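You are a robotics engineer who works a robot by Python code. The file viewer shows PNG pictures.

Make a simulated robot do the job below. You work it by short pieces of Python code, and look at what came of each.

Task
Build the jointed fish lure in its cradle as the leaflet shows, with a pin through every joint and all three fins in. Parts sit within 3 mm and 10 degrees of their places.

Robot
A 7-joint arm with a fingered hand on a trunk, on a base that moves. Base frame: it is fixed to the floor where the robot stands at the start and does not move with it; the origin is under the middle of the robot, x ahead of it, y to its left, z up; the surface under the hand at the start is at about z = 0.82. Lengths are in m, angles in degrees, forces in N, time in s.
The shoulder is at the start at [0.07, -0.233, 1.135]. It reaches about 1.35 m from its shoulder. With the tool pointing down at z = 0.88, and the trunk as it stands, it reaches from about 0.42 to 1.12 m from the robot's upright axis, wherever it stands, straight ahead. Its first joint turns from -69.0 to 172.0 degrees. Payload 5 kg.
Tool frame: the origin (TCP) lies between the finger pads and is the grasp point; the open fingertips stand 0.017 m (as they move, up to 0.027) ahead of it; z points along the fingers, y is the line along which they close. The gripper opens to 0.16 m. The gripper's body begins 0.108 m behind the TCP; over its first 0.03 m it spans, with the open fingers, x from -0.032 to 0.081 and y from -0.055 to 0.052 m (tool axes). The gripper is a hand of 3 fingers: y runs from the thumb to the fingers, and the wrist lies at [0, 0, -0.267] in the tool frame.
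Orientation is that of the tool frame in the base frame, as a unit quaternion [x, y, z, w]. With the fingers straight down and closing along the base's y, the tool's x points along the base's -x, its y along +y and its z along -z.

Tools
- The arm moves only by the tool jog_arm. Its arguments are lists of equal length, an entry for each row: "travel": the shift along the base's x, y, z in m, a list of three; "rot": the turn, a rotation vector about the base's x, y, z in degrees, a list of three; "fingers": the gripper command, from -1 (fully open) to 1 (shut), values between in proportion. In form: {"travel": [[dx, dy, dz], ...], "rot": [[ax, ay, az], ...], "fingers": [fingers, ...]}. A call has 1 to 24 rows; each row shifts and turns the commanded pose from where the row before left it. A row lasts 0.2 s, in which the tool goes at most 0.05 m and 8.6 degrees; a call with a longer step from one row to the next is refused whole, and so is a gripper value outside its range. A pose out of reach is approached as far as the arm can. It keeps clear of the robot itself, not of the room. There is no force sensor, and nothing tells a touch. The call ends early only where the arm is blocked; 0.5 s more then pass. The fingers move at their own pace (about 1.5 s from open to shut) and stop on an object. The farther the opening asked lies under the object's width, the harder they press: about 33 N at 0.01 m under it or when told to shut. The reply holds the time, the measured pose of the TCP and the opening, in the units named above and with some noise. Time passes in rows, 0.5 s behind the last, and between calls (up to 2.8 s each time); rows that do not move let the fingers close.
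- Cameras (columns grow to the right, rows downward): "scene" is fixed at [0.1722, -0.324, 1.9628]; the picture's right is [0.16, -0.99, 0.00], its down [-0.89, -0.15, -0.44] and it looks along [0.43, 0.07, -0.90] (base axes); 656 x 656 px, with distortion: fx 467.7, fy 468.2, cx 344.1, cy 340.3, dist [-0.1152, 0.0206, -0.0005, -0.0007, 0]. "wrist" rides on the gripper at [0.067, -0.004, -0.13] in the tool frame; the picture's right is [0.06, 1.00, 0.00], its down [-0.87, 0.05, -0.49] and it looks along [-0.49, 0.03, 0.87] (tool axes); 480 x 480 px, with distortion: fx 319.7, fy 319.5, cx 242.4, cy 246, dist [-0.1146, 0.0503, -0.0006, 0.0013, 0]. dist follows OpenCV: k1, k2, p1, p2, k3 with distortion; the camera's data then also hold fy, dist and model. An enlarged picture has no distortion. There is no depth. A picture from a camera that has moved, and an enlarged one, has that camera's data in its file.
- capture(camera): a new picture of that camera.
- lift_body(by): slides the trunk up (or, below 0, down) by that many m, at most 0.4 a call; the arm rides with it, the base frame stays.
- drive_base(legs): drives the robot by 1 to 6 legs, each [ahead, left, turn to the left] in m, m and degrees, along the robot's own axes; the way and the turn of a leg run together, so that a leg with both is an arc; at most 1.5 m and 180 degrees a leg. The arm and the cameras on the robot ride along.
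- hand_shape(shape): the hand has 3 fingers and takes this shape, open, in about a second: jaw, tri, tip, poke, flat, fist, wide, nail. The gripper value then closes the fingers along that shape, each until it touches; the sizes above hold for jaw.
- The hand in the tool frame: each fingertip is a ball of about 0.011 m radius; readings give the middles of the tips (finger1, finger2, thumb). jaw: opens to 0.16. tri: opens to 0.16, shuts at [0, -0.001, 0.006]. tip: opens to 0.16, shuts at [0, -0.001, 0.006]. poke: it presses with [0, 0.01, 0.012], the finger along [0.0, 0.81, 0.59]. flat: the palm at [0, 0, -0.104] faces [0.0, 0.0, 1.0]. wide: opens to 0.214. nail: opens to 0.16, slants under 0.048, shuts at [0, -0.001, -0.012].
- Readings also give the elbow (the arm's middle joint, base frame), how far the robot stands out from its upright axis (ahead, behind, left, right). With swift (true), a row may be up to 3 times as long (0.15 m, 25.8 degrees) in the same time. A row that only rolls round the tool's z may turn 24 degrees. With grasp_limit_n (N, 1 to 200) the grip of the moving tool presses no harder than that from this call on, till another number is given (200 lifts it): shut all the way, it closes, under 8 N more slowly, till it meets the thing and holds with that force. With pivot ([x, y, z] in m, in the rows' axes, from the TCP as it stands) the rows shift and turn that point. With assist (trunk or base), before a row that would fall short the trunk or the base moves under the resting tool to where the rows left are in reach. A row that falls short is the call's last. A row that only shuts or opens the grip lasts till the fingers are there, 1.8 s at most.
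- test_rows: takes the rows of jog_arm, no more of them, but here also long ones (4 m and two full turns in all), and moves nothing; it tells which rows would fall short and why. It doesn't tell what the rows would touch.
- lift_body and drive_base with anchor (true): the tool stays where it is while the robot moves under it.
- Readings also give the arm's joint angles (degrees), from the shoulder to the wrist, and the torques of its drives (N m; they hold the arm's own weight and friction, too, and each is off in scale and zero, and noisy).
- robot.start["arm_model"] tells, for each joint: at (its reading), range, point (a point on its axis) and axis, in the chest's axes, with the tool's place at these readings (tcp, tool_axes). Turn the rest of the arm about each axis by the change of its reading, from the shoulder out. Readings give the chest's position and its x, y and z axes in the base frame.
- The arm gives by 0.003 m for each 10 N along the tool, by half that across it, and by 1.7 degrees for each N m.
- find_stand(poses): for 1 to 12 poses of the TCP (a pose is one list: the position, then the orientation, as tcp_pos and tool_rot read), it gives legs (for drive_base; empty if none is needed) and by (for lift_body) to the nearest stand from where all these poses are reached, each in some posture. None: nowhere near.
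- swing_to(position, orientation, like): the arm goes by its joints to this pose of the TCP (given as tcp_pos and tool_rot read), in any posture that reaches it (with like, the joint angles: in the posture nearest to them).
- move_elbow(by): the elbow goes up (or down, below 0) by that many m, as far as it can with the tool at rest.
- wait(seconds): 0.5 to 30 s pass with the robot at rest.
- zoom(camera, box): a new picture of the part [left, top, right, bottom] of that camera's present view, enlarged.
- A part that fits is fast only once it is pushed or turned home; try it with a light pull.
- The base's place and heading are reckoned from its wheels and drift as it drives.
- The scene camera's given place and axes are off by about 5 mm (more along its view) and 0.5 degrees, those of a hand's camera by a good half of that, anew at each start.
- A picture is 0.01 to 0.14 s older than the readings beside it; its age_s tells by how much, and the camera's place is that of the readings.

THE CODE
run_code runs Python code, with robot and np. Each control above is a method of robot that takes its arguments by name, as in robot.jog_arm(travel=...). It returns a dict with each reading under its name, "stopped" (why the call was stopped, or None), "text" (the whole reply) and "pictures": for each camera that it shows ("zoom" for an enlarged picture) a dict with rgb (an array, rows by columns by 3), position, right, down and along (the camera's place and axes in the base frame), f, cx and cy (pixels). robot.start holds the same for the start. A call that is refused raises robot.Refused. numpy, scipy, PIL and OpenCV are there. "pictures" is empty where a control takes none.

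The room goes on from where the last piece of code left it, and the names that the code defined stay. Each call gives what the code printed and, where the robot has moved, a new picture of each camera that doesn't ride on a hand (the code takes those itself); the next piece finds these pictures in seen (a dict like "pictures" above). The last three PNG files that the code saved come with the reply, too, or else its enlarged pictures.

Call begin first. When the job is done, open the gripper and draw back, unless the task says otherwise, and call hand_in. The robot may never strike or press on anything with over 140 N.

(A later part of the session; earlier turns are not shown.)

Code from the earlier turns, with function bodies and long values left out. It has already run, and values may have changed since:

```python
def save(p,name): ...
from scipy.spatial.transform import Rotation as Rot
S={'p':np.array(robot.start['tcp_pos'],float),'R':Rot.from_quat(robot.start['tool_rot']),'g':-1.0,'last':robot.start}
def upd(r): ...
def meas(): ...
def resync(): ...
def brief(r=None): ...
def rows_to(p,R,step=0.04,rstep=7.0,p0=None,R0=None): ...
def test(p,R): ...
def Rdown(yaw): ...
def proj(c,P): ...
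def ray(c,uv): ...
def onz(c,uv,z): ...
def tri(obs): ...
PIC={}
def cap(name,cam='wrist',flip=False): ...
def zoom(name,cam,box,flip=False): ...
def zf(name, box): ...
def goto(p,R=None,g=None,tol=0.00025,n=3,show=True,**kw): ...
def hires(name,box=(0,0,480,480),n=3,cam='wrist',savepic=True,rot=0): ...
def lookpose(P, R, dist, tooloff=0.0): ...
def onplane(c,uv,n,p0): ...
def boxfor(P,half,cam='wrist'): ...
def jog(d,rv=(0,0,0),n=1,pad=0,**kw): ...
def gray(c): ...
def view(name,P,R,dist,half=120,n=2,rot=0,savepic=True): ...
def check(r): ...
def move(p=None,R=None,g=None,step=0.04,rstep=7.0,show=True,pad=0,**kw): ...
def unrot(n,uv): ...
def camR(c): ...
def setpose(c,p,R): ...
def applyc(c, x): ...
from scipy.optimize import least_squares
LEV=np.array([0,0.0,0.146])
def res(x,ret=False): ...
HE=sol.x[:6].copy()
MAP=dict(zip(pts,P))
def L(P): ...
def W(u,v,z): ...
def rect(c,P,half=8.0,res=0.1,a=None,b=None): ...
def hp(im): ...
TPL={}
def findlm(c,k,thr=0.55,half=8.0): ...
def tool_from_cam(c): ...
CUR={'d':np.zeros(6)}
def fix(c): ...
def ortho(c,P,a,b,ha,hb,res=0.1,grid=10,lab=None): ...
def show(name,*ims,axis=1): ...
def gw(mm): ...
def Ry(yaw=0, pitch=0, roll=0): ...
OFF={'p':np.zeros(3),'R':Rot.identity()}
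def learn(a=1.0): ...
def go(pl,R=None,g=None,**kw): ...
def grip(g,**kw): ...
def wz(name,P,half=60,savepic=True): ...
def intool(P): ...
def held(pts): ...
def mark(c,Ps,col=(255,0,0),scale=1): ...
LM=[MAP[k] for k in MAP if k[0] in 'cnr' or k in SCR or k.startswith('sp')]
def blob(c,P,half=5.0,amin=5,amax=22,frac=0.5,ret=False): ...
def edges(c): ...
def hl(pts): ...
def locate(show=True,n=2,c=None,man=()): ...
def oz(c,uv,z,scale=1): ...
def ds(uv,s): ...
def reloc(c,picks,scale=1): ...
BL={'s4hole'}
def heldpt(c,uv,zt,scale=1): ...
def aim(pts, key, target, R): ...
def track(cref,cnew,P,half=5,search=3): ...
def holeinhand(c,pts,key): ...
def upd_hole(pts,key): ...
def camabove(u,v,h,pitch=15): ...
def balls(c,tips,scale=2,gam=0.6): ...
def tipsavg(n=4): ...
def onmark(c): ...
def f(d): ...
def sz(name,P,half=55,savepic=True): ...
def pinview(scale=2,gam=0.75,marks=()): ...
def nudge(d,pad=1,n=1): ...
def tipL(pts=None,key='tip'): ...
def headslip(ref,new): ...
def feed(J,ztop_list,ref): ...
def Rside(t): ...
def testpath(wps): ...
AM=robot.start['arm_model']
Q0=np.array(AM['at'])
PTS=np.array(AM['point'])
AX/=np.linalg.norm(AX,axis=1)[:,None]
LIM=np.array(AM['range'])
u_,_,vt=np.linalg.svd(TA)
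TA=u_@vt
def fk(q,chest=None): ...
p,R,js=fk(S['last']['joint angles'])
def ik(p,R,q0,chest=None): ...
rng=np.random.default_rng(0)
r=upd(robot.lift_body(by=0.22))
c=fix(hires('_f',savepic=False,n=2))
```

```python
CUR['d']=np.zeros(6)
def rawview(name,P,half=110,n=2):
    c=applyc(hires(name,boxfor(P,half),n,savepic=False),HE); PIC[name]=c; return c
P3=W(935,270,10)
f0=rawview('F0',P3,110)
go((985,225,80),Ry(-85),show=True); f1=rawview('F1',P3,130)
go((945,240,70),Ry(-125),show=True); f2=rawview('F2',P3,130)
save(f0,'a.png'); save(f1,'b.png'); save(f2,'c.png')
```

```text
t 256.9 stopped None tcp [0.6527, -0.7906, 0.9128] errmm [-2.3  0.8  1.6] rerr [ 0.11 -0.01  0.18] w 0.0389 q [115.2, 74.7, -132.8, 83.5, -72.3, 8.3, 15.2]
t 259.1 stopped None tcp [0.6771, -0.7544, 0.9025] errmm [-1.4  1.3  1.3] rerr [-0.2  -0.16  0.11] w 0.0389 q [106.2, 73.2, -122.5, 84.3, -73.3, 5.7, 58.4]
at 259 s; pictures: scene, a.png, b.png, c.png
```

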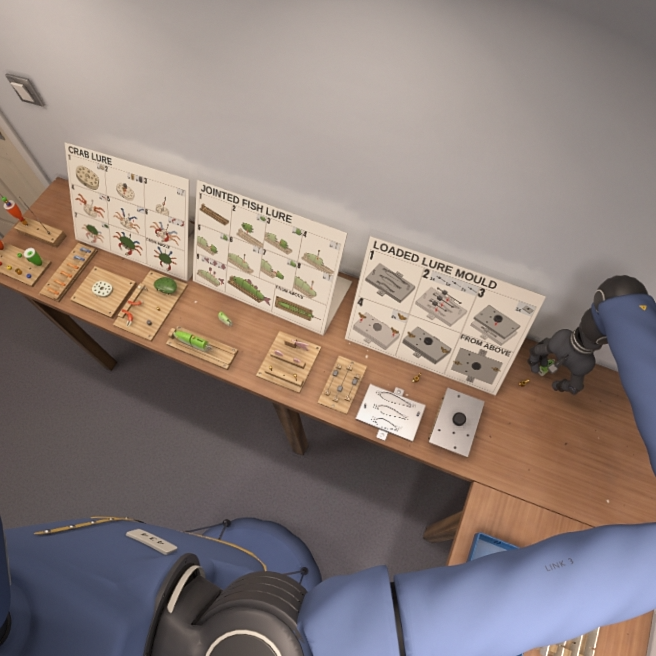

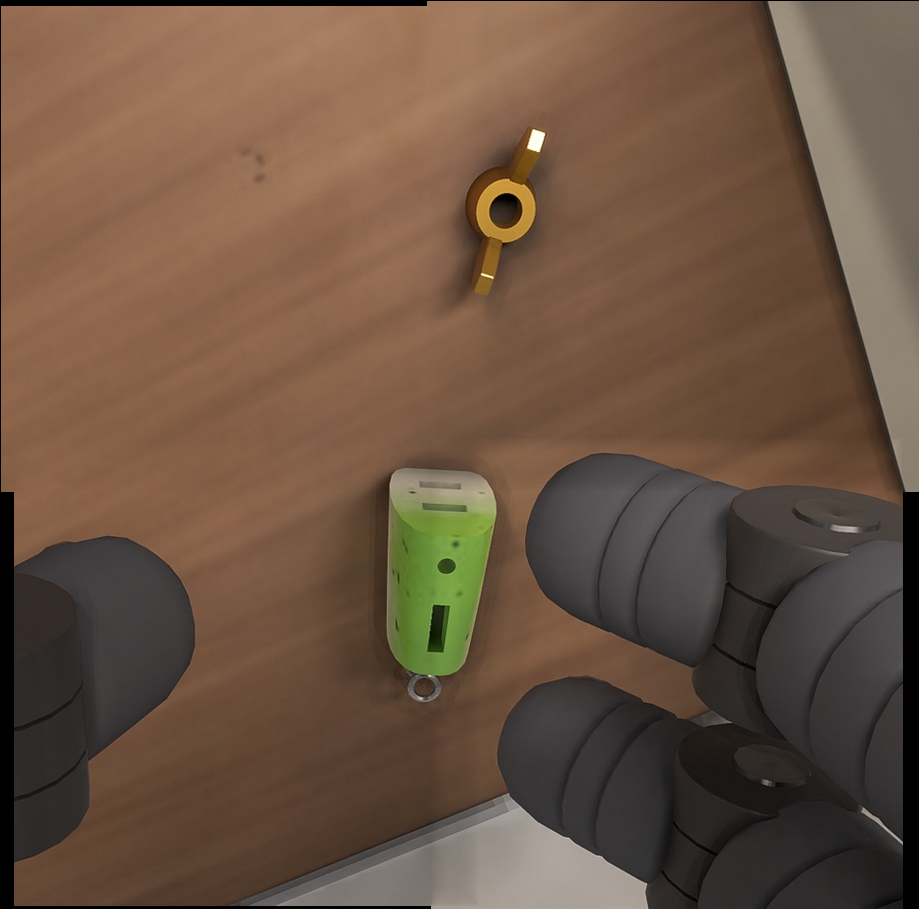

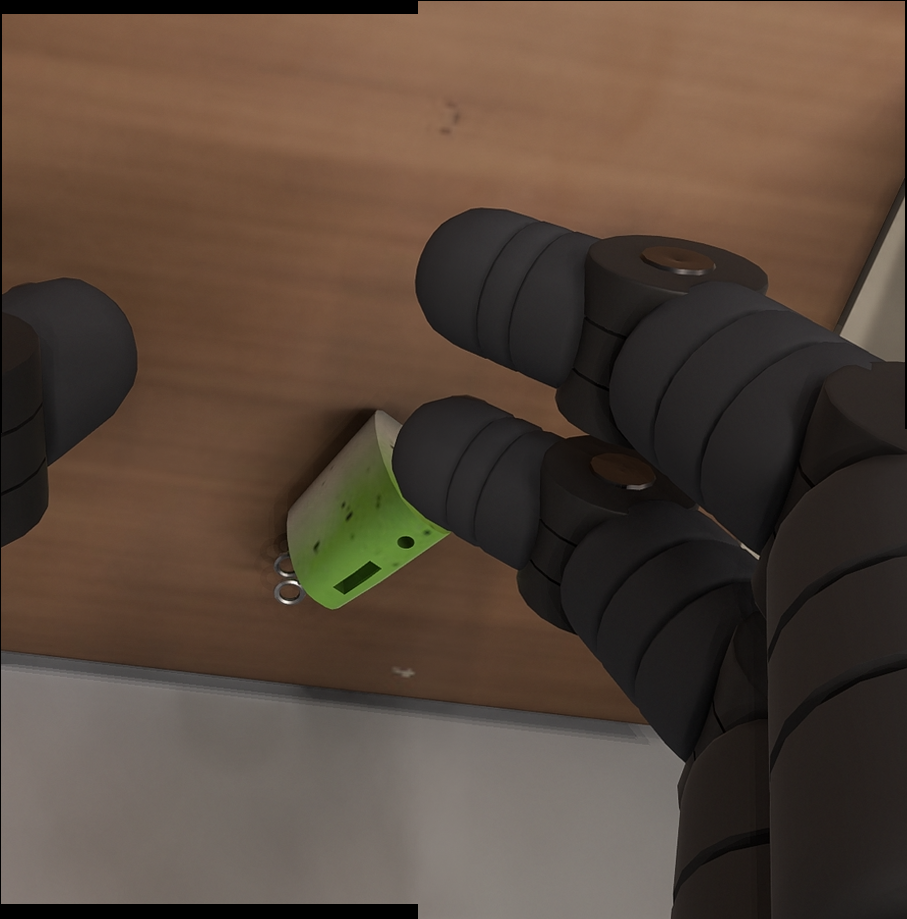

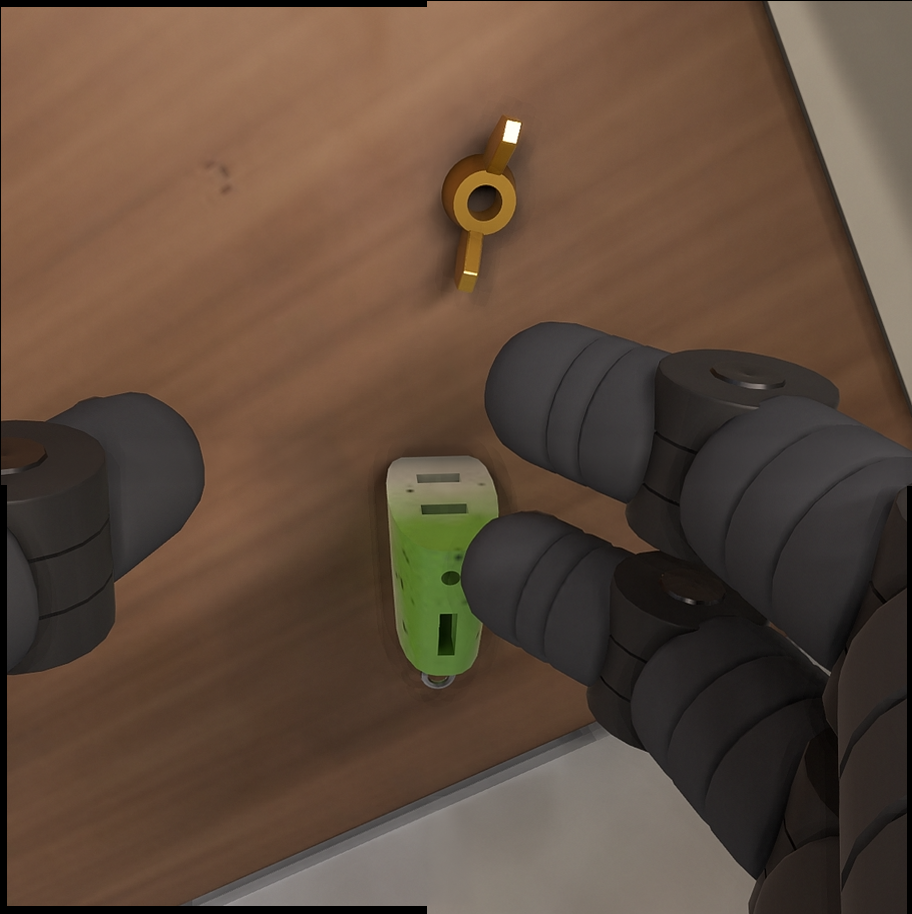

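```python
def miniBA(OB,cams0,zfix={},loose=()):
    ns=list(cams0); ks=list(OB); P0=np.array([tri([(cams0[n],uv) for n,uv in OB[k].items()])[0] for k in ks])
    def f(x,ret=False):
        P=x[6*len(ns):].reshape(-1,3); out=[]; cs={}
        for j,n in enumerate(ns):
            d=x[6*j:6*j+6]; cs[n]=applyc(cams0[n],d)
            out+= [d[:3]/0.003,d[3:]/0.002] if n in loose else [(d[:3]+np.cross(d[3:],LEV))/0.0008,d[3:]/0.002]
        e=[]
        for i,k in enumerate(ks):
            for n,uv in OB[k].items(): e.append((proj(cs[n],P[i])[0]-uv)/(1.5 if n in loose else 0.7))
            if k in zfix: out.append([(L(P[i])[2]-zfix[k])/0.2])
        return (cs,dict(zip(ks,P)),np.abs(np.concatenate(e)).max()) if ret else np.concatenate(out+e)
    s=least_squares(f,np.concatenate([np.zeros(6*len(ns)),P0.ravel()]),x_scale=0.001,loss='soft_l1'); return f(s.x,True)
OB3={'s3hole':dict(F0=(446.5,566),F1=(406,542),F2=(450.5,578),S=(320.5,327)),
's3eU':dict(F0=(424,687),F1=(290,592),F2=(438,674),S=(416,255)),
's3sFN':dict(F0=(433,605),F1=(370,561),F2=(440,613),S=(362,308)),
's3sFF':dict(F0=(449,606),F1=(381,570),F2=(456,614),S=(346,295)),
's3sRN':dict(F0=(428,651),F1=(333,586),F2=(437,655),S=(396,279)),
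's3sRF':dict(F0=(444,652),F1=(344,595),F2=(454,656),S=(380,265)),
's3uU':dict(F0=(444.5,507.5),F2=(444,509.5),S=(263,379)),
's3uL':dict(F0=(440,485),F2=(438,478),S=(233,409)),
'fsp':dict(F0=(259.5,178),F1=(445,131),F2=(226,189)),
'chip':dict(F1=(403,672),S=(209,53)),
'nut':dict(F0=(506,210),F2=(485,202))}
cs3,M3,e=miniBA(OB3,dict(F0=f0,F1=f1,F2=f2,S=PIC['a']),{'fsp':-11.8,'chip':-11.8},loose=('S',)); print(e)
for k,v in M3.items(): print(k,L(v).round(2))
d=L(M3['s3eU'])-L(M3['s3hole']); yaw3=np.degrees(np.arctan2(d[1],d[0])); print(yaw3,np.hypot(d[0],d[1]))
print(L(tool_from_cam(cs3['F2'])[0]),L(S['p']), oz(cs3['F1'],(200,675),-11.8))
```

```text
2.288151214585317
s3hole [944.85 282.48  30.28]
s3eU [964.58 316.9    8.82]
s3sFN [951.18 289.99  28.47]
s3sFF [948.3  291.59  28.86]
s3sRN [957.39 300.86  25.16]
s3sRF [954.34 302.74  25.32]
s3uU [941.44 276.44  14.55]
s3uL [941.46 276.42  -0.32]
fsp [948.71 203.28 -11.79]
chip [923.95 357.32 -11.82]
nut [905.81 230.21  -1.51]
60.16594573676138 39.67029527680846
[943.4733 238.9628  70.5503] [945. 240.  70.] [982.67 367.46 -11.8 ]
at 259 s; pictures: none, as the robot has not moved
```

```python
MAP.update(M3)
TPLs,BLs=TPL,BL
OFF['p']=S['p']-tool_from_cam(cs3['F2'])[0]
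dir3=np.array([np.cos(np.radians(yaw3)),np.sin(np.radians(yaw3))]); g3=L(M3['s3hole'])[:2]+dir3*10.75; print(g3)
R3=Ry(yaw3-180); BL={'s3hole'}
go((g3[0],g3[1],60),R3,step=0.015); locate(); learn(); print(S['last']['joint angles'])
c=wz('b',M3['s3hole'],100,savepic=False); show('b',mark(c,list(M3.values()),scale=1.5))
```

```text
[950.1967 291.8095]
loc [950.12 291.4   59.87] read [950.5 290.8  60.4] cmd [951.7 292.8  59.4] rot [   0.13   -0.06 -119.67] ['s3hole'] 0 res 0.1
[105.6, 66.9, -126.2, 74.9, -70.3, 11.0, 50.6]
at 261 s; pictures: scene, b.png
```

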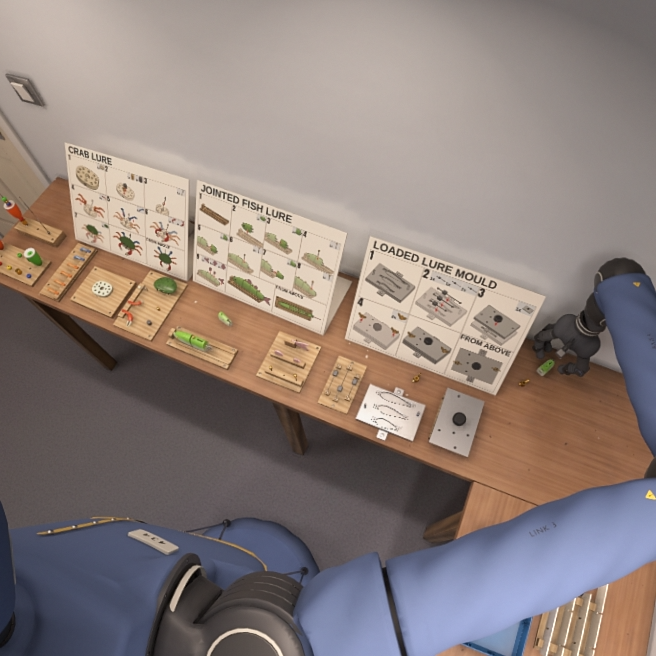

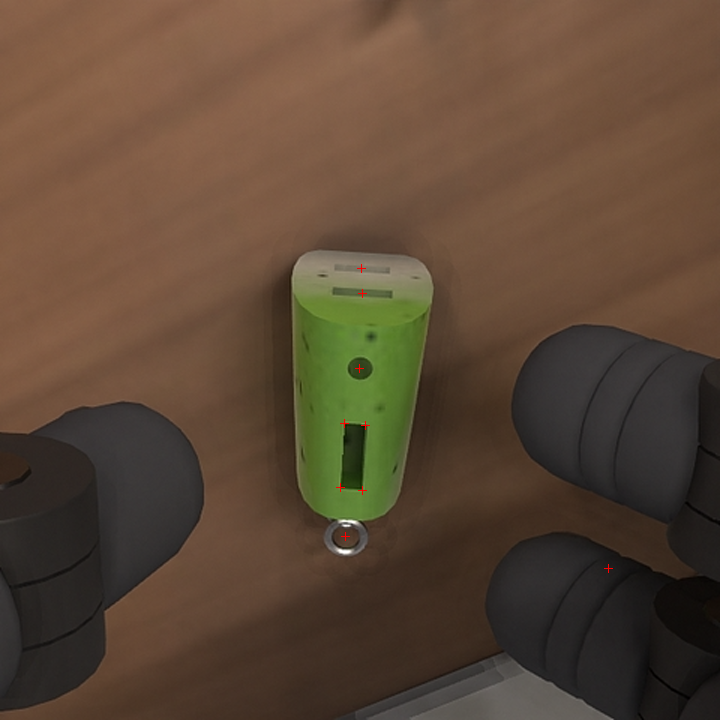

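```python
grip(gw(34))
go((g3[0],g3[1],30),R3,step=0.008); locate(); learn()
go((g3[0],g3[1],13.6),R3,step=0.005); locate(); print(S['last']['joint angles'])
c=wz('s3pre',CUR['p'],100,savepic=False); show('b',mark(c,list(M3.values()),scale=2))
```

```text
w 0.0332 [[15.4, 27.5, 6.5], [-14.8, 28.5, 5.2], [0.1, -29.4, 5.3]]
loc [949.73 292.2   29.62] read [950.  292.4  30.6] cmd [951.8 293.3  29.6] rot [   0.03   -0.14 -119.7 ] ['s3hole'] 0 res 0.1
loc [950.74 291.85  12.99] read [951.2 290.3  13.9] cmd [952.3 292.9  13.6] rot [   0.13   -0.05 -119.76] ['s3hole'] 0 res 0.1
[100.5, 65.9, -126.1, 73.4, -65.5, 11.0, 51.1]
at 264 s; pictures: scene, b.png
```

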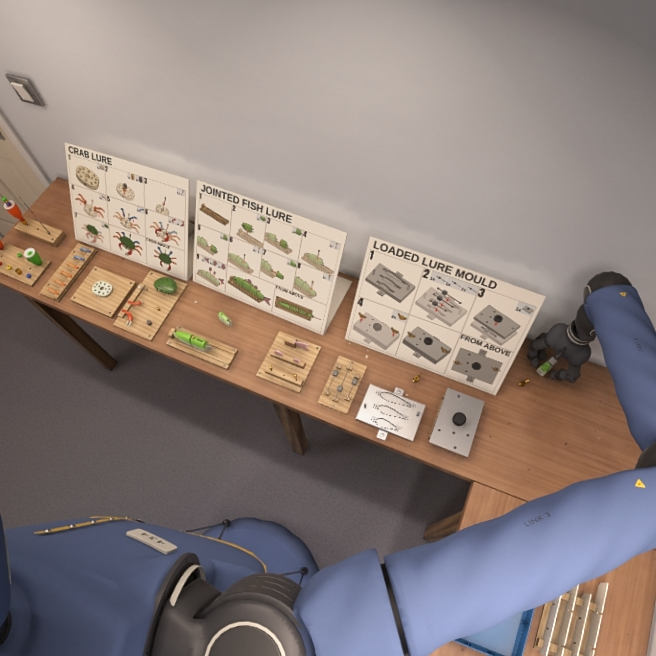

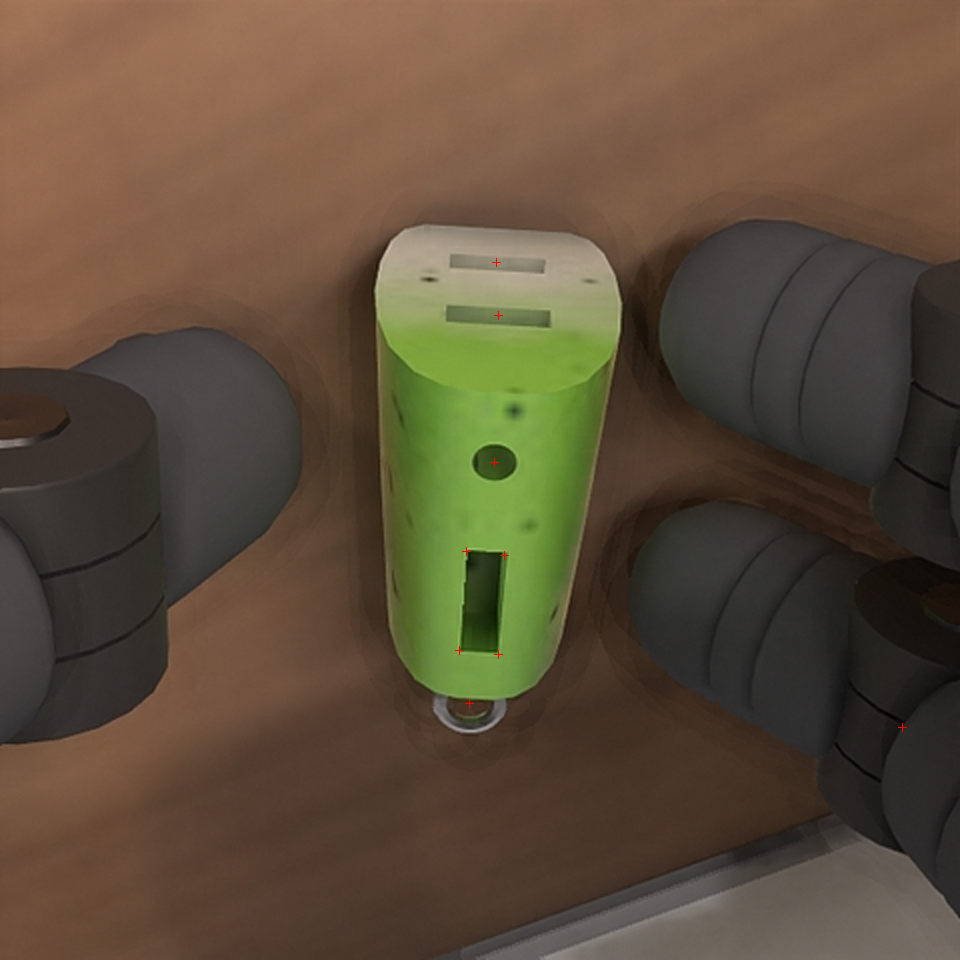

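```python
c=reloc(PIC['s3pre'],dict(s3uU=(498.5,316.5),s3uL=(497,264),s3eU=(469.5,706),s3sRN=(459,651),s3sRF=(498,653),s3sFN=(467,550),s3sFF=(505,553)),2)
S3={k:intool(MAP[k]) for k in MAP if k.startswith('s3')}; zg3=L(CUR['p'])[2]+11.8; print(S3,zg3)
BL=set()
grip(1.0,grasp_limit_n=7)
locate(); c1=wz('s3post',CUR['p'],100,savepic=False); a=mark(c1,held(S3).values(),scale=1.5)
nudge([0,0,12],n=3); nudge([0,-15,45],n=4); locate(); c2=wz('s3up',CUR['p'],100,savepic=False); b=mark(c2,held(S3).values(),scale=1.5)
show('b',a,b)
```

```text
loc [950.65 291.57  13.38] read [951.2 290.3  13.9] cmd [952.3 292.9  13.6] rot [  -0.2    -0.32 -119.74] ['s3hole', 's3uU', 's3uL', 's3eU', 's3sRN', 's3sRF', 's3sFN', 's3sFF'] 0 res 2.6
{'s3hole': array([ 10.8483,   0.4934, -16.8472]), 's3eU': array([-28.9257,   0.48  ,   4.4156]), 's3sFN': array([  1.1793,  -1.2758, -15.0892]), 's3sFF': array([  1.2247,   2.0151, -15.4839]), 's3sRN': array([-11.3508,  -1.2718, -11.8379]), 's3sRF': array([-11.4747,   2.3134, -12.0049]), 's3uU': array([17.7072,  0.4983, -1.0879]), 's3uL': array([17.6461,  0.4995, 13.7779])} 25.17687444571978
w 0.0174 [[15.2, 17.6, 5.8], [-14.9, 18.8, 5.8], [-0.5, -20.9, 4.9]]
loc [951.15 292.35  13.76] read [951.2 290.3  14.4] cmd [952.3 292.9  13.6] rot [   0.15    0.01 -119.77] [] 0 res None
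loc [950.88 277.25  71.98] read [950.8 276.3  71.8] cmd [952.3 277.9  70.6] rot [   0.06   -0.01 -119.63] [] 0 res None
at 269 s; pictures: scene, b.png
```

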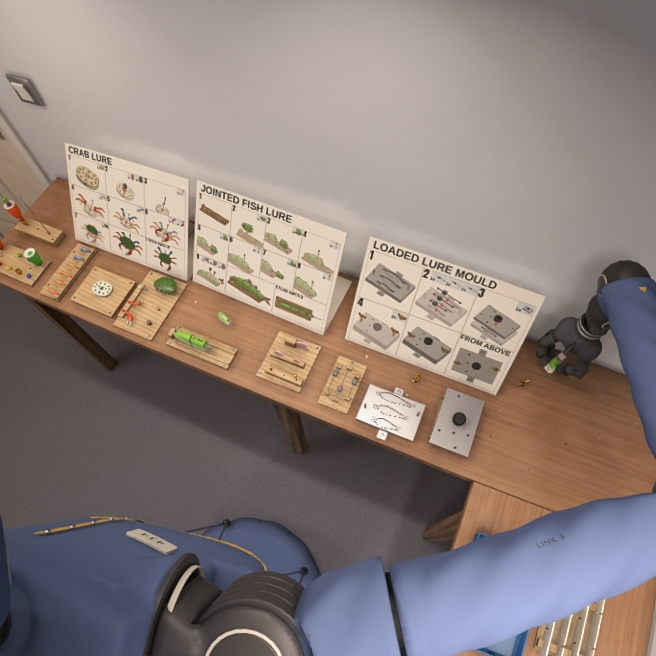

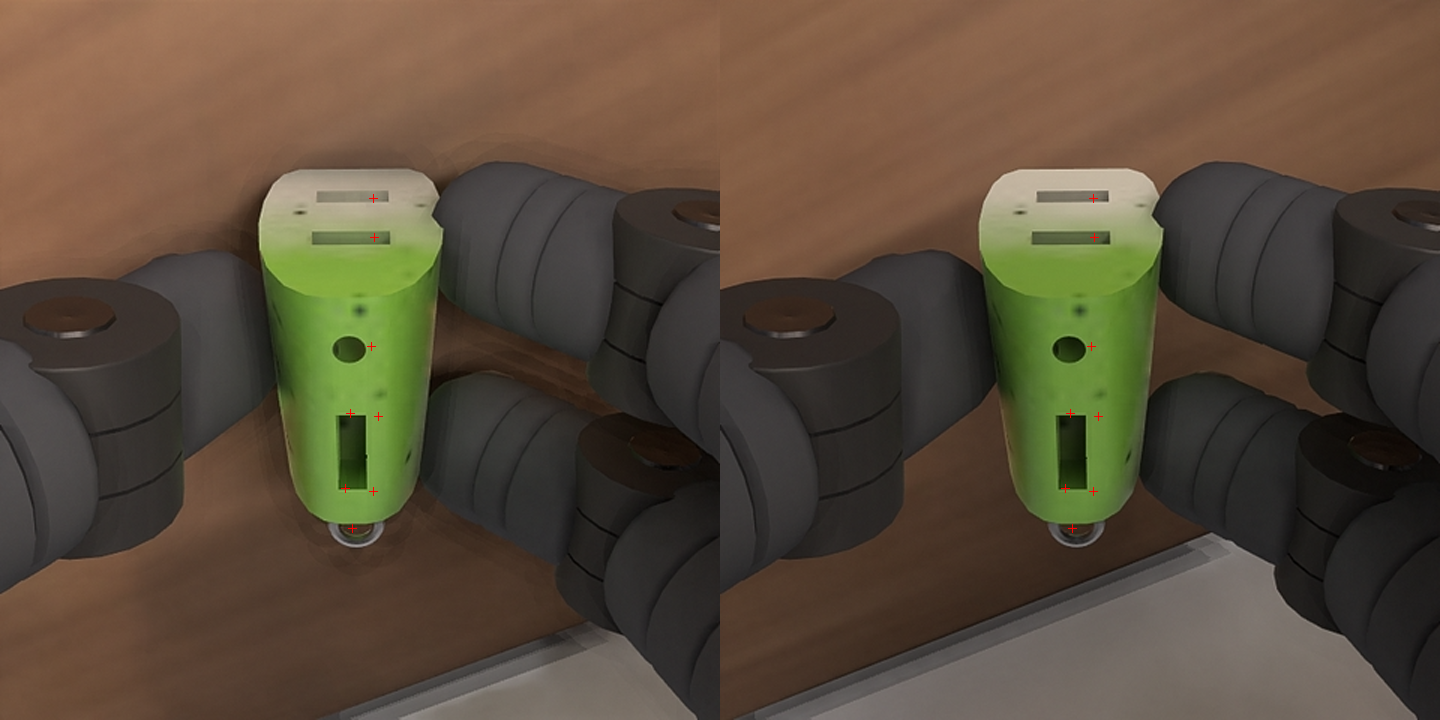

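```python
H3={k:heldpt(c2,uv,S3[k][2],1.5) for k,uv in dict(s3hole=(349,349),s3uU=(351,237.5),s3uL=(353,196.5),s3eU=(356.5,527)).items()}; print(H3)
d=H3['s3hole']-H3['s3eU']; print(np.degrees(np.arctan2(d[1],d[0])))
go((950,240,130),Ry(-120),step=0.025,show=True); go((930,160,190),Ry(-110),step=0.03,show=True); go((500,60,200),Ry(-70),step=0.035,show=True); go((250,20,200),Ry(-20),step=0.035,show=True)
r=upd(robot.lift_body(by=-0.22,anchor=True)); print(r['text'])
```

```text
{'s3hole': array([ 10.3322,  -1.8846, -16.8472]), 's3uU': array([17.5057, -2.2029, -1.0879]), 's3uL': array([17.6357, -2.078 , 13.7779]), 's3eU': array([-28.7216,   1.1338,   4.4156])}
-4.419435203628513
t 269.9 stopped None tcp [0.6761, -0.7599, 0.9615] errmm [-1.8  3.   0.3] rerr [0.19 0.09 0.13] w 0.0174 q [111.2, 74.0, -121.3, 84.2, -79.5, 6.7, 52.3]
t 271.4 stopped None tcp [0.602, -0.7234, 1.0228] errmm [-2.3  2.3  1.6] rerr [0.16 0.02 0.28] w 0.0174 q [135.4, 79.8, -138.9, 98.6, -84.7, 6.4, 48.7]
t 274.7 stopped None tcp [0.5994, -0.2816, 1.0329] errmm [-2.3  2.6  1.7] rerr [ 0.18 -0.09  0.05] w 0.0167 q [123.7, 48.2, -128.7, 128.4, -66.9, 9.1, 67.8]
t 277.6 stopped None tcp [0.6162, -0.0285, 1.0322] errmm [-1.7  3.1  1. ] rerr [ 0.15 -0.23  0.02] w 0.0167 q [117.8, 21.3, -119.7, 121.7, -60.8, 12.1, 39.9]
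clock: 281.4
tcp_pos: [0.6157, -0.0283, 1.0323]
tool_rot: [-0.477, 0.879, 0.001, 0.004]
grip_width: 0.0171
shape: jaw
fingertips: [[0.0151, 0.0189, 0.0077], [-0.0149, 0.0188, 0.0058], [-0.0005, -0.0209, 0.0049]]
joint angles: [134.2, 23.9, -112.4, 118.3, -67.7, 33.3, 36.2]
joint torques: [42.6, -2.64, 12.84, -10.52, -0.19, 0.08, -0.04]
elbow: [0.4566, -0.4275, 1.4917]
trunk travel left (down, up): [-0.523, 0.417]
robot x, y, heading: [0.0003, 0.0018, 0.1]
stands out: [0.687, 0.28, 0.28, 0.52]
chest position: [0.0053, -0.0035, 1.1346]
chest axes: [[1.0, 0.0, -0.004], [0.0, 1.0, 0.0028], [0.004, -0.0028, 1.0]]
at 281 s; pictures: scene
```

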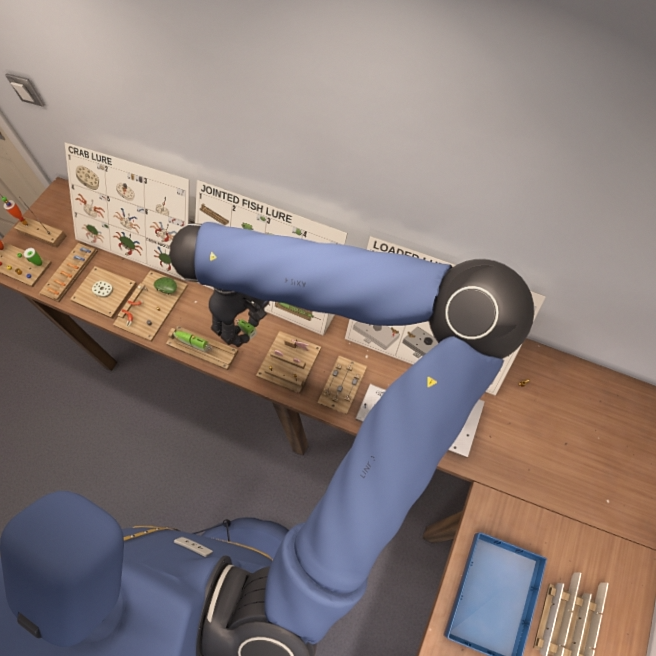

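```python
resync(); BL={'s4hole'}
go((180,0,150),Ry(70),show=True); go((150,0,110),Ry(175.6),show=True); locate(); learn()
R3p=Ry(175.6)
go((150,0,75),R3p,step=0.015); locate(); learn(); hl(H3)
E2=[W(116.1,0.3,26.1),W(116.1,0.3,11.5)]
c=wz('b',CUR['p'],110,savepic=False); show('b',mark(c,list(held(H3).values())+E2,scale=1.5),mark(CUR['full'],LM))
```

```text
t 284.4 stopped None tcp [0.6151, 0.0397, 0.9809] errmm [ 1.3 -1.4 -0.3] rerr [ 0.01 -0.06  0.28] w 0.0168 q [134.3, 14.9, -117.8, 116.9, -57.3, 31.2, -46.6]
t 288.0 stopped None tcp [0.6204, 0.0689, 0.9419] errmm [-0.  -1.5  0.7] rerr [0.24 0.13 0.05] w 0.0168 q [138.5, 7.2, -128.2, 116.1, -42.4, 31.0, -146.9]
loc [154.17   2.82 110.38] read [153.5   1.3 110.7] cmd [152.1   1.1 110. ] rot [  0.7    0.2  175.46] ['sTN', 's4hole'] 15 res 1.2
loc [149.38   0.85  74.77] read [148.8  -0.1  75.1] cmd [147.9  -1.8  74.6] rot [ -0.05   0.15 175.28] ['bN', 's4hole'] 13 res 1.3
{'s3hole': array([138.92,  -0.15,  91.61]), 's3uU': array([131.76,   0.09,  75.85]), 's3uL': array([131.64,   0.2 ,  60.98]), 's3eU': array([178.1 ,  -0.39,  70.37])}
at 289 s; pictures: scene, b.png
```

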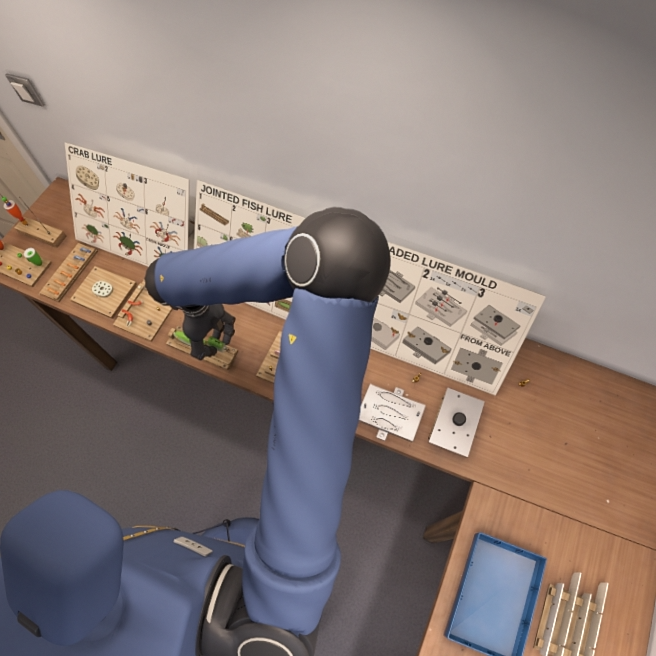

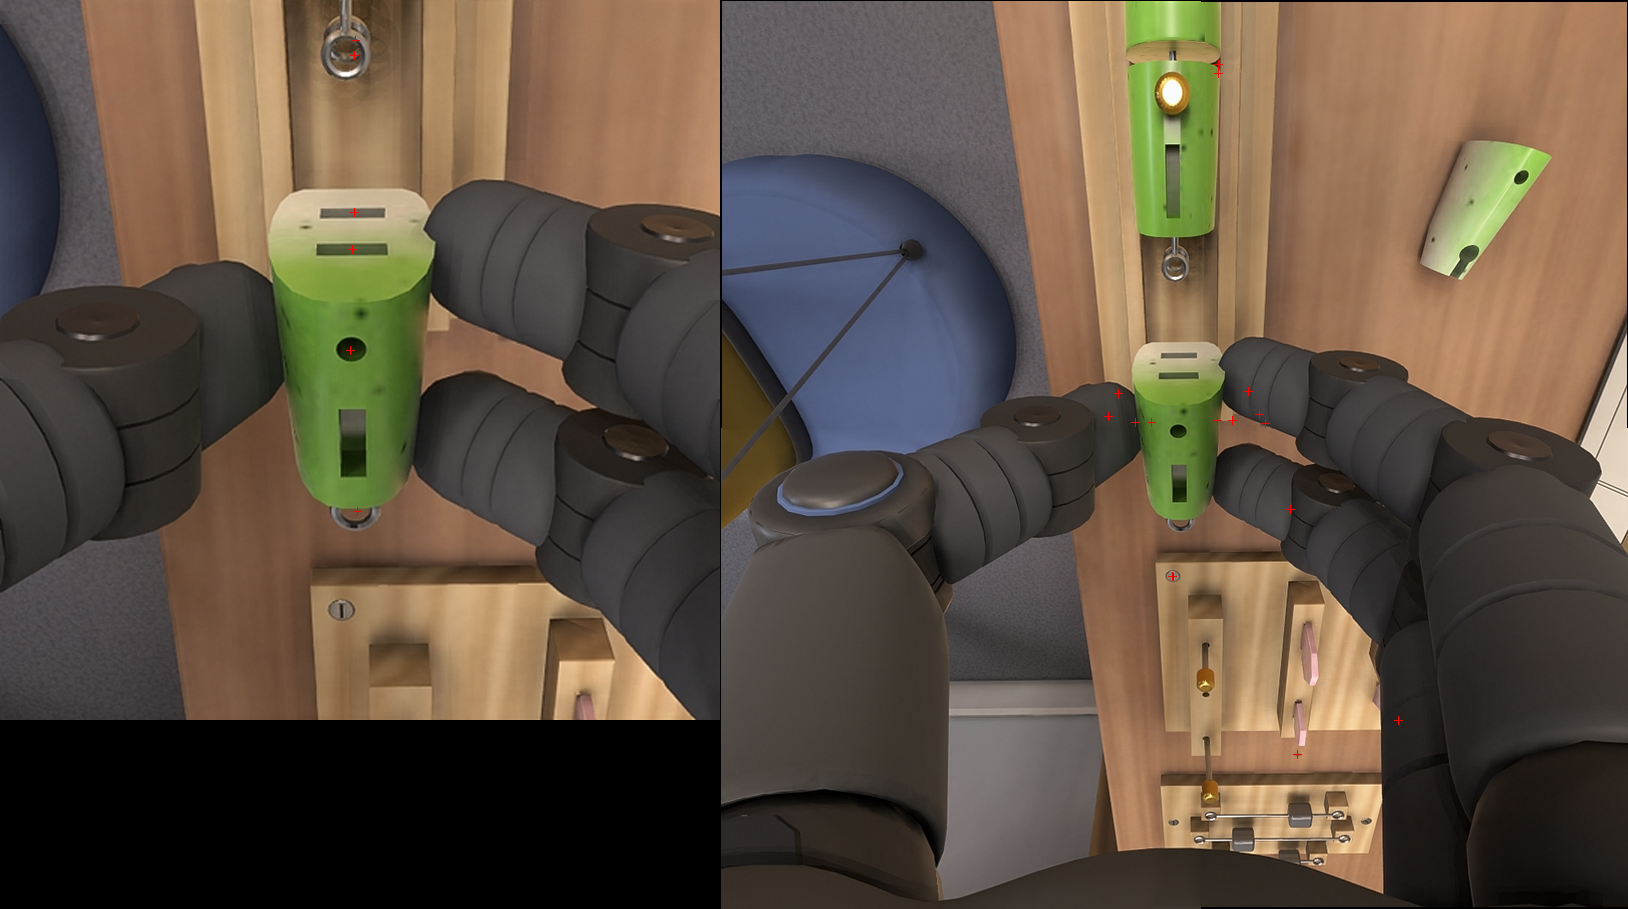

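```python
print(oz(PIC['b'],(346,55),26.1,1.5))
z3=zg3-H3['s3hole'][2]; print(z3)
R3p=Ry(175.8)
go(aim(H3,'s3hole',(138,-1.0,z3+12),R3p),R3p,step=0.01); locate(); learn(); hl(H3)
go(aim(H3,'s3hole',(134,-1.0,z3+1.5),R3p),R3p,step=0.004); locate(); learn(); hl(H3)
c=wz('b',W(112,0,25),90,savepic=False); show('b',mark(c,list(held(H3).values())+E2,scale=2))
```

```text
[115.99  -1.04  26.1 ]
42.02405039649359
loc [148.67  -0.04  37.05] read [148.3  -1.2  36.5] cmd [147.   -2.5  37. ] rot [ -0.56   0.18 175.8 ] ['sTF', 'bN', 's4hole'] 12 res 1.6
{'s3hole': array([138.12,  -1.12,  53.83]), 's3uU': array([131.04,  -0.95,  38.03]), 's3uL': array([131.01,  -0.85,  23.16]), 's3eU': array([177.42,  -1.02,  32.82])}
loc [144.45   0.26  27.05] read [145.8  -2.   26.9] cmd [142.7  -2.3  26.6] rot [  0.63  -0.62 175.78] ['bN'] 11 res 0.6
{'s3hole': array([134.12,  -0.98,  43.96]), 's3uU': array([126.84,  -0.65,  28.25]), 's3uL': array([126.61,  -0.41,  13.39]), 's3eU': array([173.15,  -0.68,  22.43])}
at 291 s; pictures: scene, b.png
```

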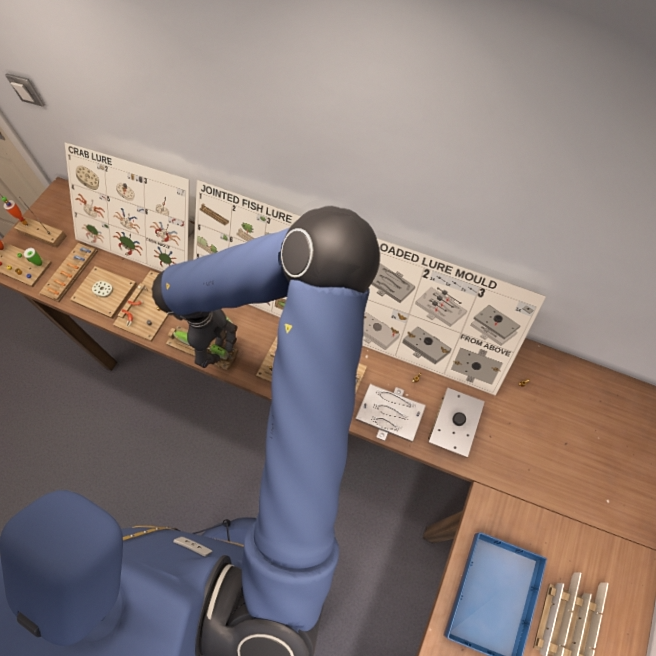

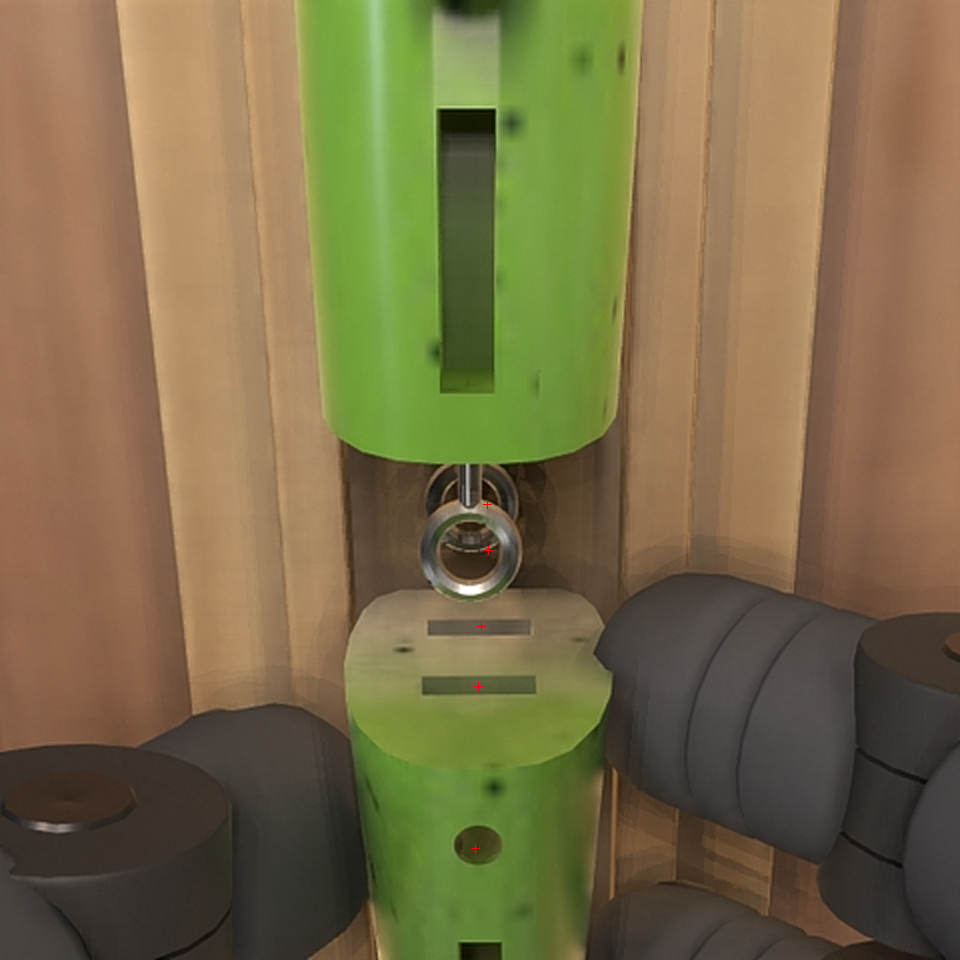

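```python
c=PIC['b']; eU2=oz(c,(471,551),26.1,2); eL2=oz(c,(472.5,505),11.5,2); print(eU2,eL2)
for k,uv in dict(s3hole=(478,845),s3uU=(479,685),s3uL=(479,627)).items(): H3[k]=heldpt(c,uv,H3[k][2],2)
hl(H3)
MAP['s2slotRN']=W(*oz(c,(441,392),44.3,2)); MAP['s2slotRF']=W(*oz(c,(494,393),44.3,2)); print(L(MAP['s2slotRN']),L(MAP['s2slotRF']))
cref=CUR['full']; Ps2=W(92,-0.5,45.2)
def steer(pts,key,target,gain=0.8,**kw):
    d=np.array(target,float)-L(held(pts)[key]); 
    nudge(d,n=max(1,int(np.linalg.norm(d)/1.5)),**kw); locate(show=False); return L(held(pts)[key])
vv=eU2[1]
for u in (124.5,121.5,118.5):
    print(steer(H3,'s3uU',(u,vv,26.6)).round(2),[k for k,o in CUR['ob']],'seg2',track(cref,CUR['full'],Ps2,half=9),'slip',holeinhand(CUR['full'],H3,'s3hole'))
c=wz('b',W(112,0,25),90,savepic=False); show('b',mark(c,list(held(H3).values()),scale=2))
```

```text
[116.18  -1.06  26.1 ] [116.17  -1.01  11.5 ]
{'s3hole': array([133.83,  -0.77,  43.96]), 's3uU': array([126.76,  -0.59,  28.25]), 's3uL': array([126.69,  -0.61,  13.39]), 's3eU': array([173.15,  -0.68,  22.43])}
[100.44  -2.63  44.3 ] [100.56   0.88  44.3 ]
[124.29  -0.74  27.55] ['bN'] seg2 [-0.1  -0.    0.98] slip [-0.05 -0.23 -0.  ]
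[121.7   -0.83  27.13] ['sTN', 'bN'] seg2 [-0.2  -0.    0.98] slip [-0.33 -0.31 -0.  ]
[118.53  -1.56  26.94] ['sTN', 'bN'] seg2 [-0.1  -0.1   0.96] slip [-0.39 -0.25 -0.  ]
at 293 s; pictures: scene, b.png
```

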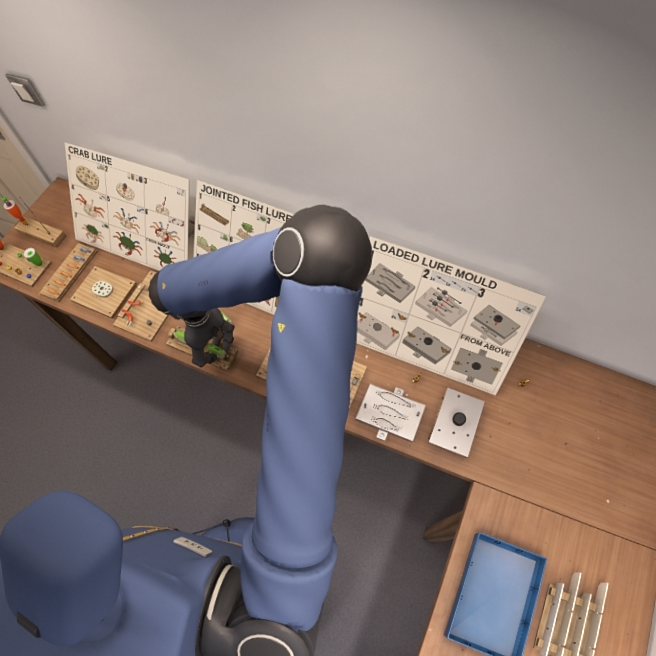

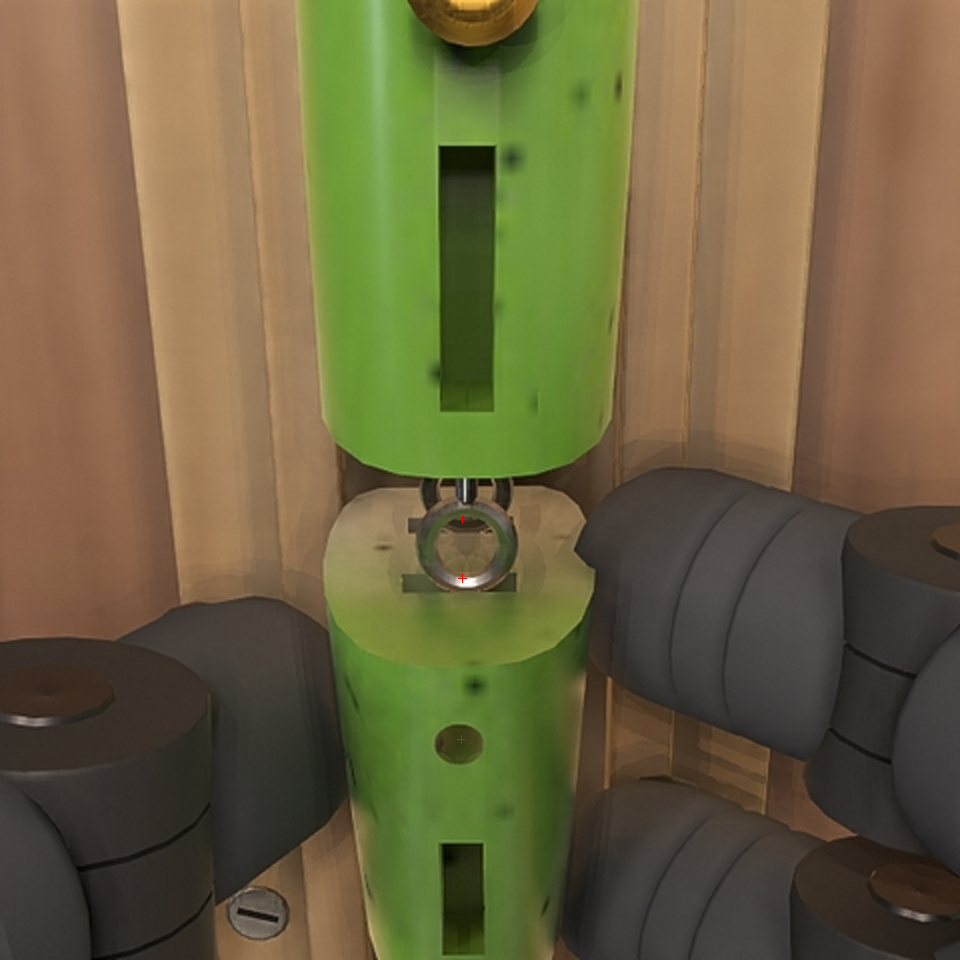

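```python
def st(): 
    o=blob(CUR['full'],W(*(list(L(held(H3)['s3hole'])[:2])+[42.1])),ret=True); h=L(o[0])
    print('hole',h.round(2),'handz',L(held(H3)['s3hole'])[2].round(2),[k for k,o in CUR['ob']],'seg2',track(cref,CUR['full'],Ps2,half=9),'slip',holeinhand(CUR['full'],H3,'s3hole')); return h
nudge([-2,0.7,0.7],n=2); locate(show=False); h=st()
nudge([-3,0.3,0],n=2); locate(show=False); h=st()
nudge([-2.5,0.3,0],n=2); locate(show=False); h=st()
c=wz('b',W(112,0,25),90,savepic=False); show('b',mark(c,list(held(H3).values()),scale=2))
```

```text
hole [124.14  -1.23  42.1 ] handz 42.72 ['sTN', 'bN'] seg2 [-0.2  -0.    0.96] slip [-0.33 -0.38 -0.  ]
hole [120.54  -1.09  42.1 ] handz 42.41 ['sTN', 'bN', 's4hole'] seg2 [0.   0.2  0.93] slip [-0.32 -0.36 -0.  ]
hole [118.72  -1.27  42.1 ] handz 42.36 ['sTN', 'bN', 's4hole'] seg2 [0.   0.1  0.93] slip [-0.33 -0.34 -0.  ]
at 296 s; pictures: scene, b.png
```

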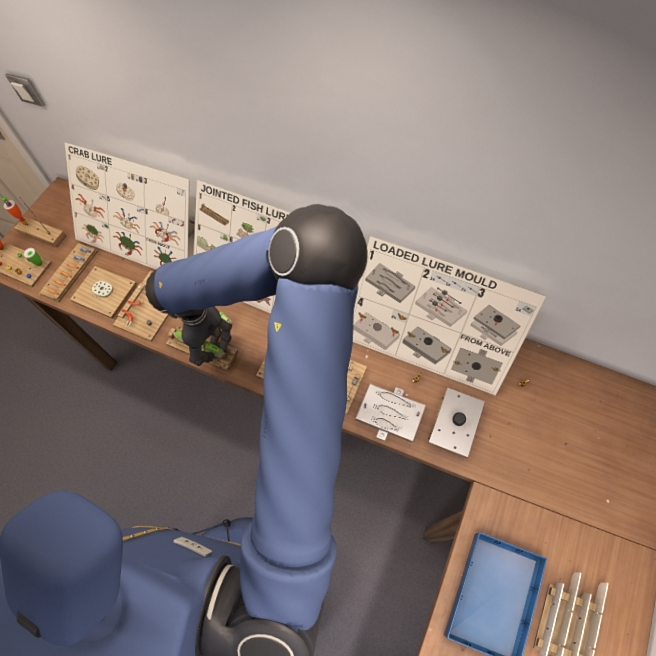

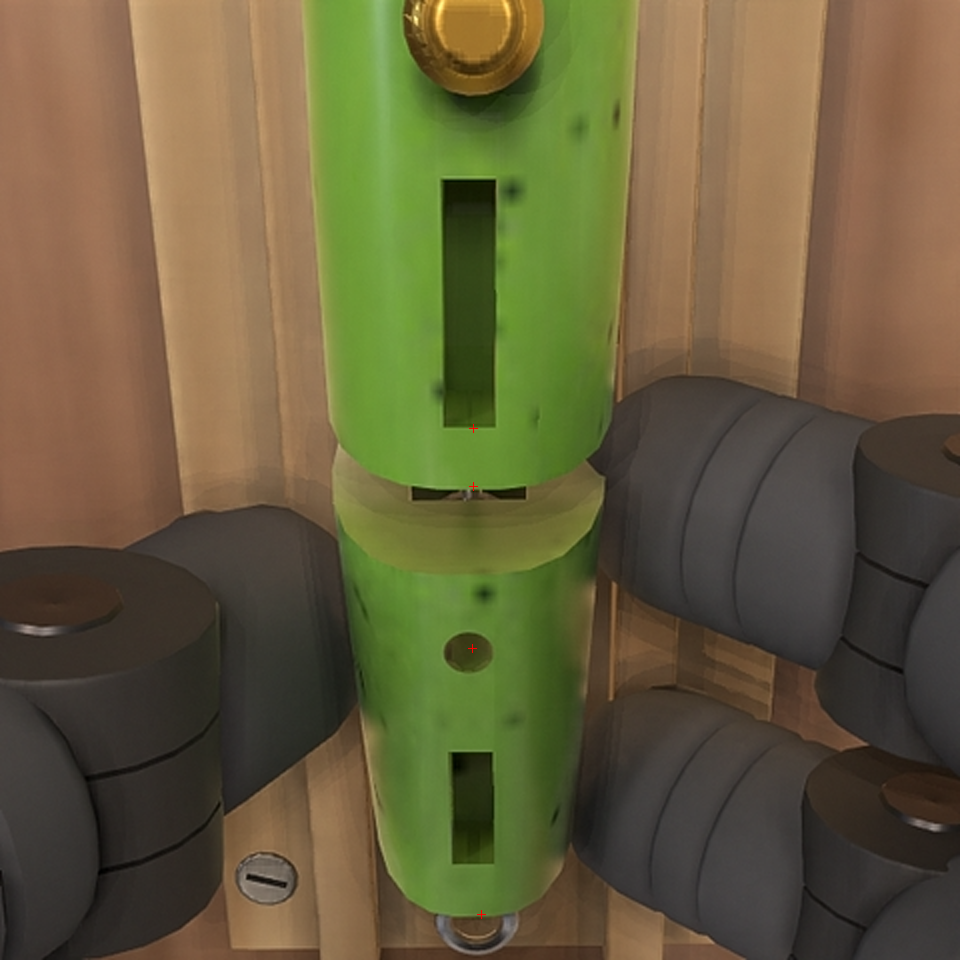

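```python
nudge([116.2-h[0],1.2,0.5],n=2); locate(show=False); h=st()
nudge([116.2-h[0],0.7-h[1],0],n=2); locate(show=False); h=st()
c=wz('b',W(112,0,25),90,savepic=False); show('b',mark(c,list(held(H3).values()),scale=2))
```

```text
hole [116.3   -0.34  42.1 ] handz 42.25 ['sTN', 'bN', 's4hole'] seg2 [0.   0.2  0.92] slip [-0.37 -0.38 -0.  ]
hole [116.19  -0.18  42.1 ] handz 42.26 ['sTN', 'bN', 's4hole'] seg2 [0.   0.3  0.91] slip [-0.35 -0.41 -0.  ]
at 297 s; pictures: scene, b.png
```

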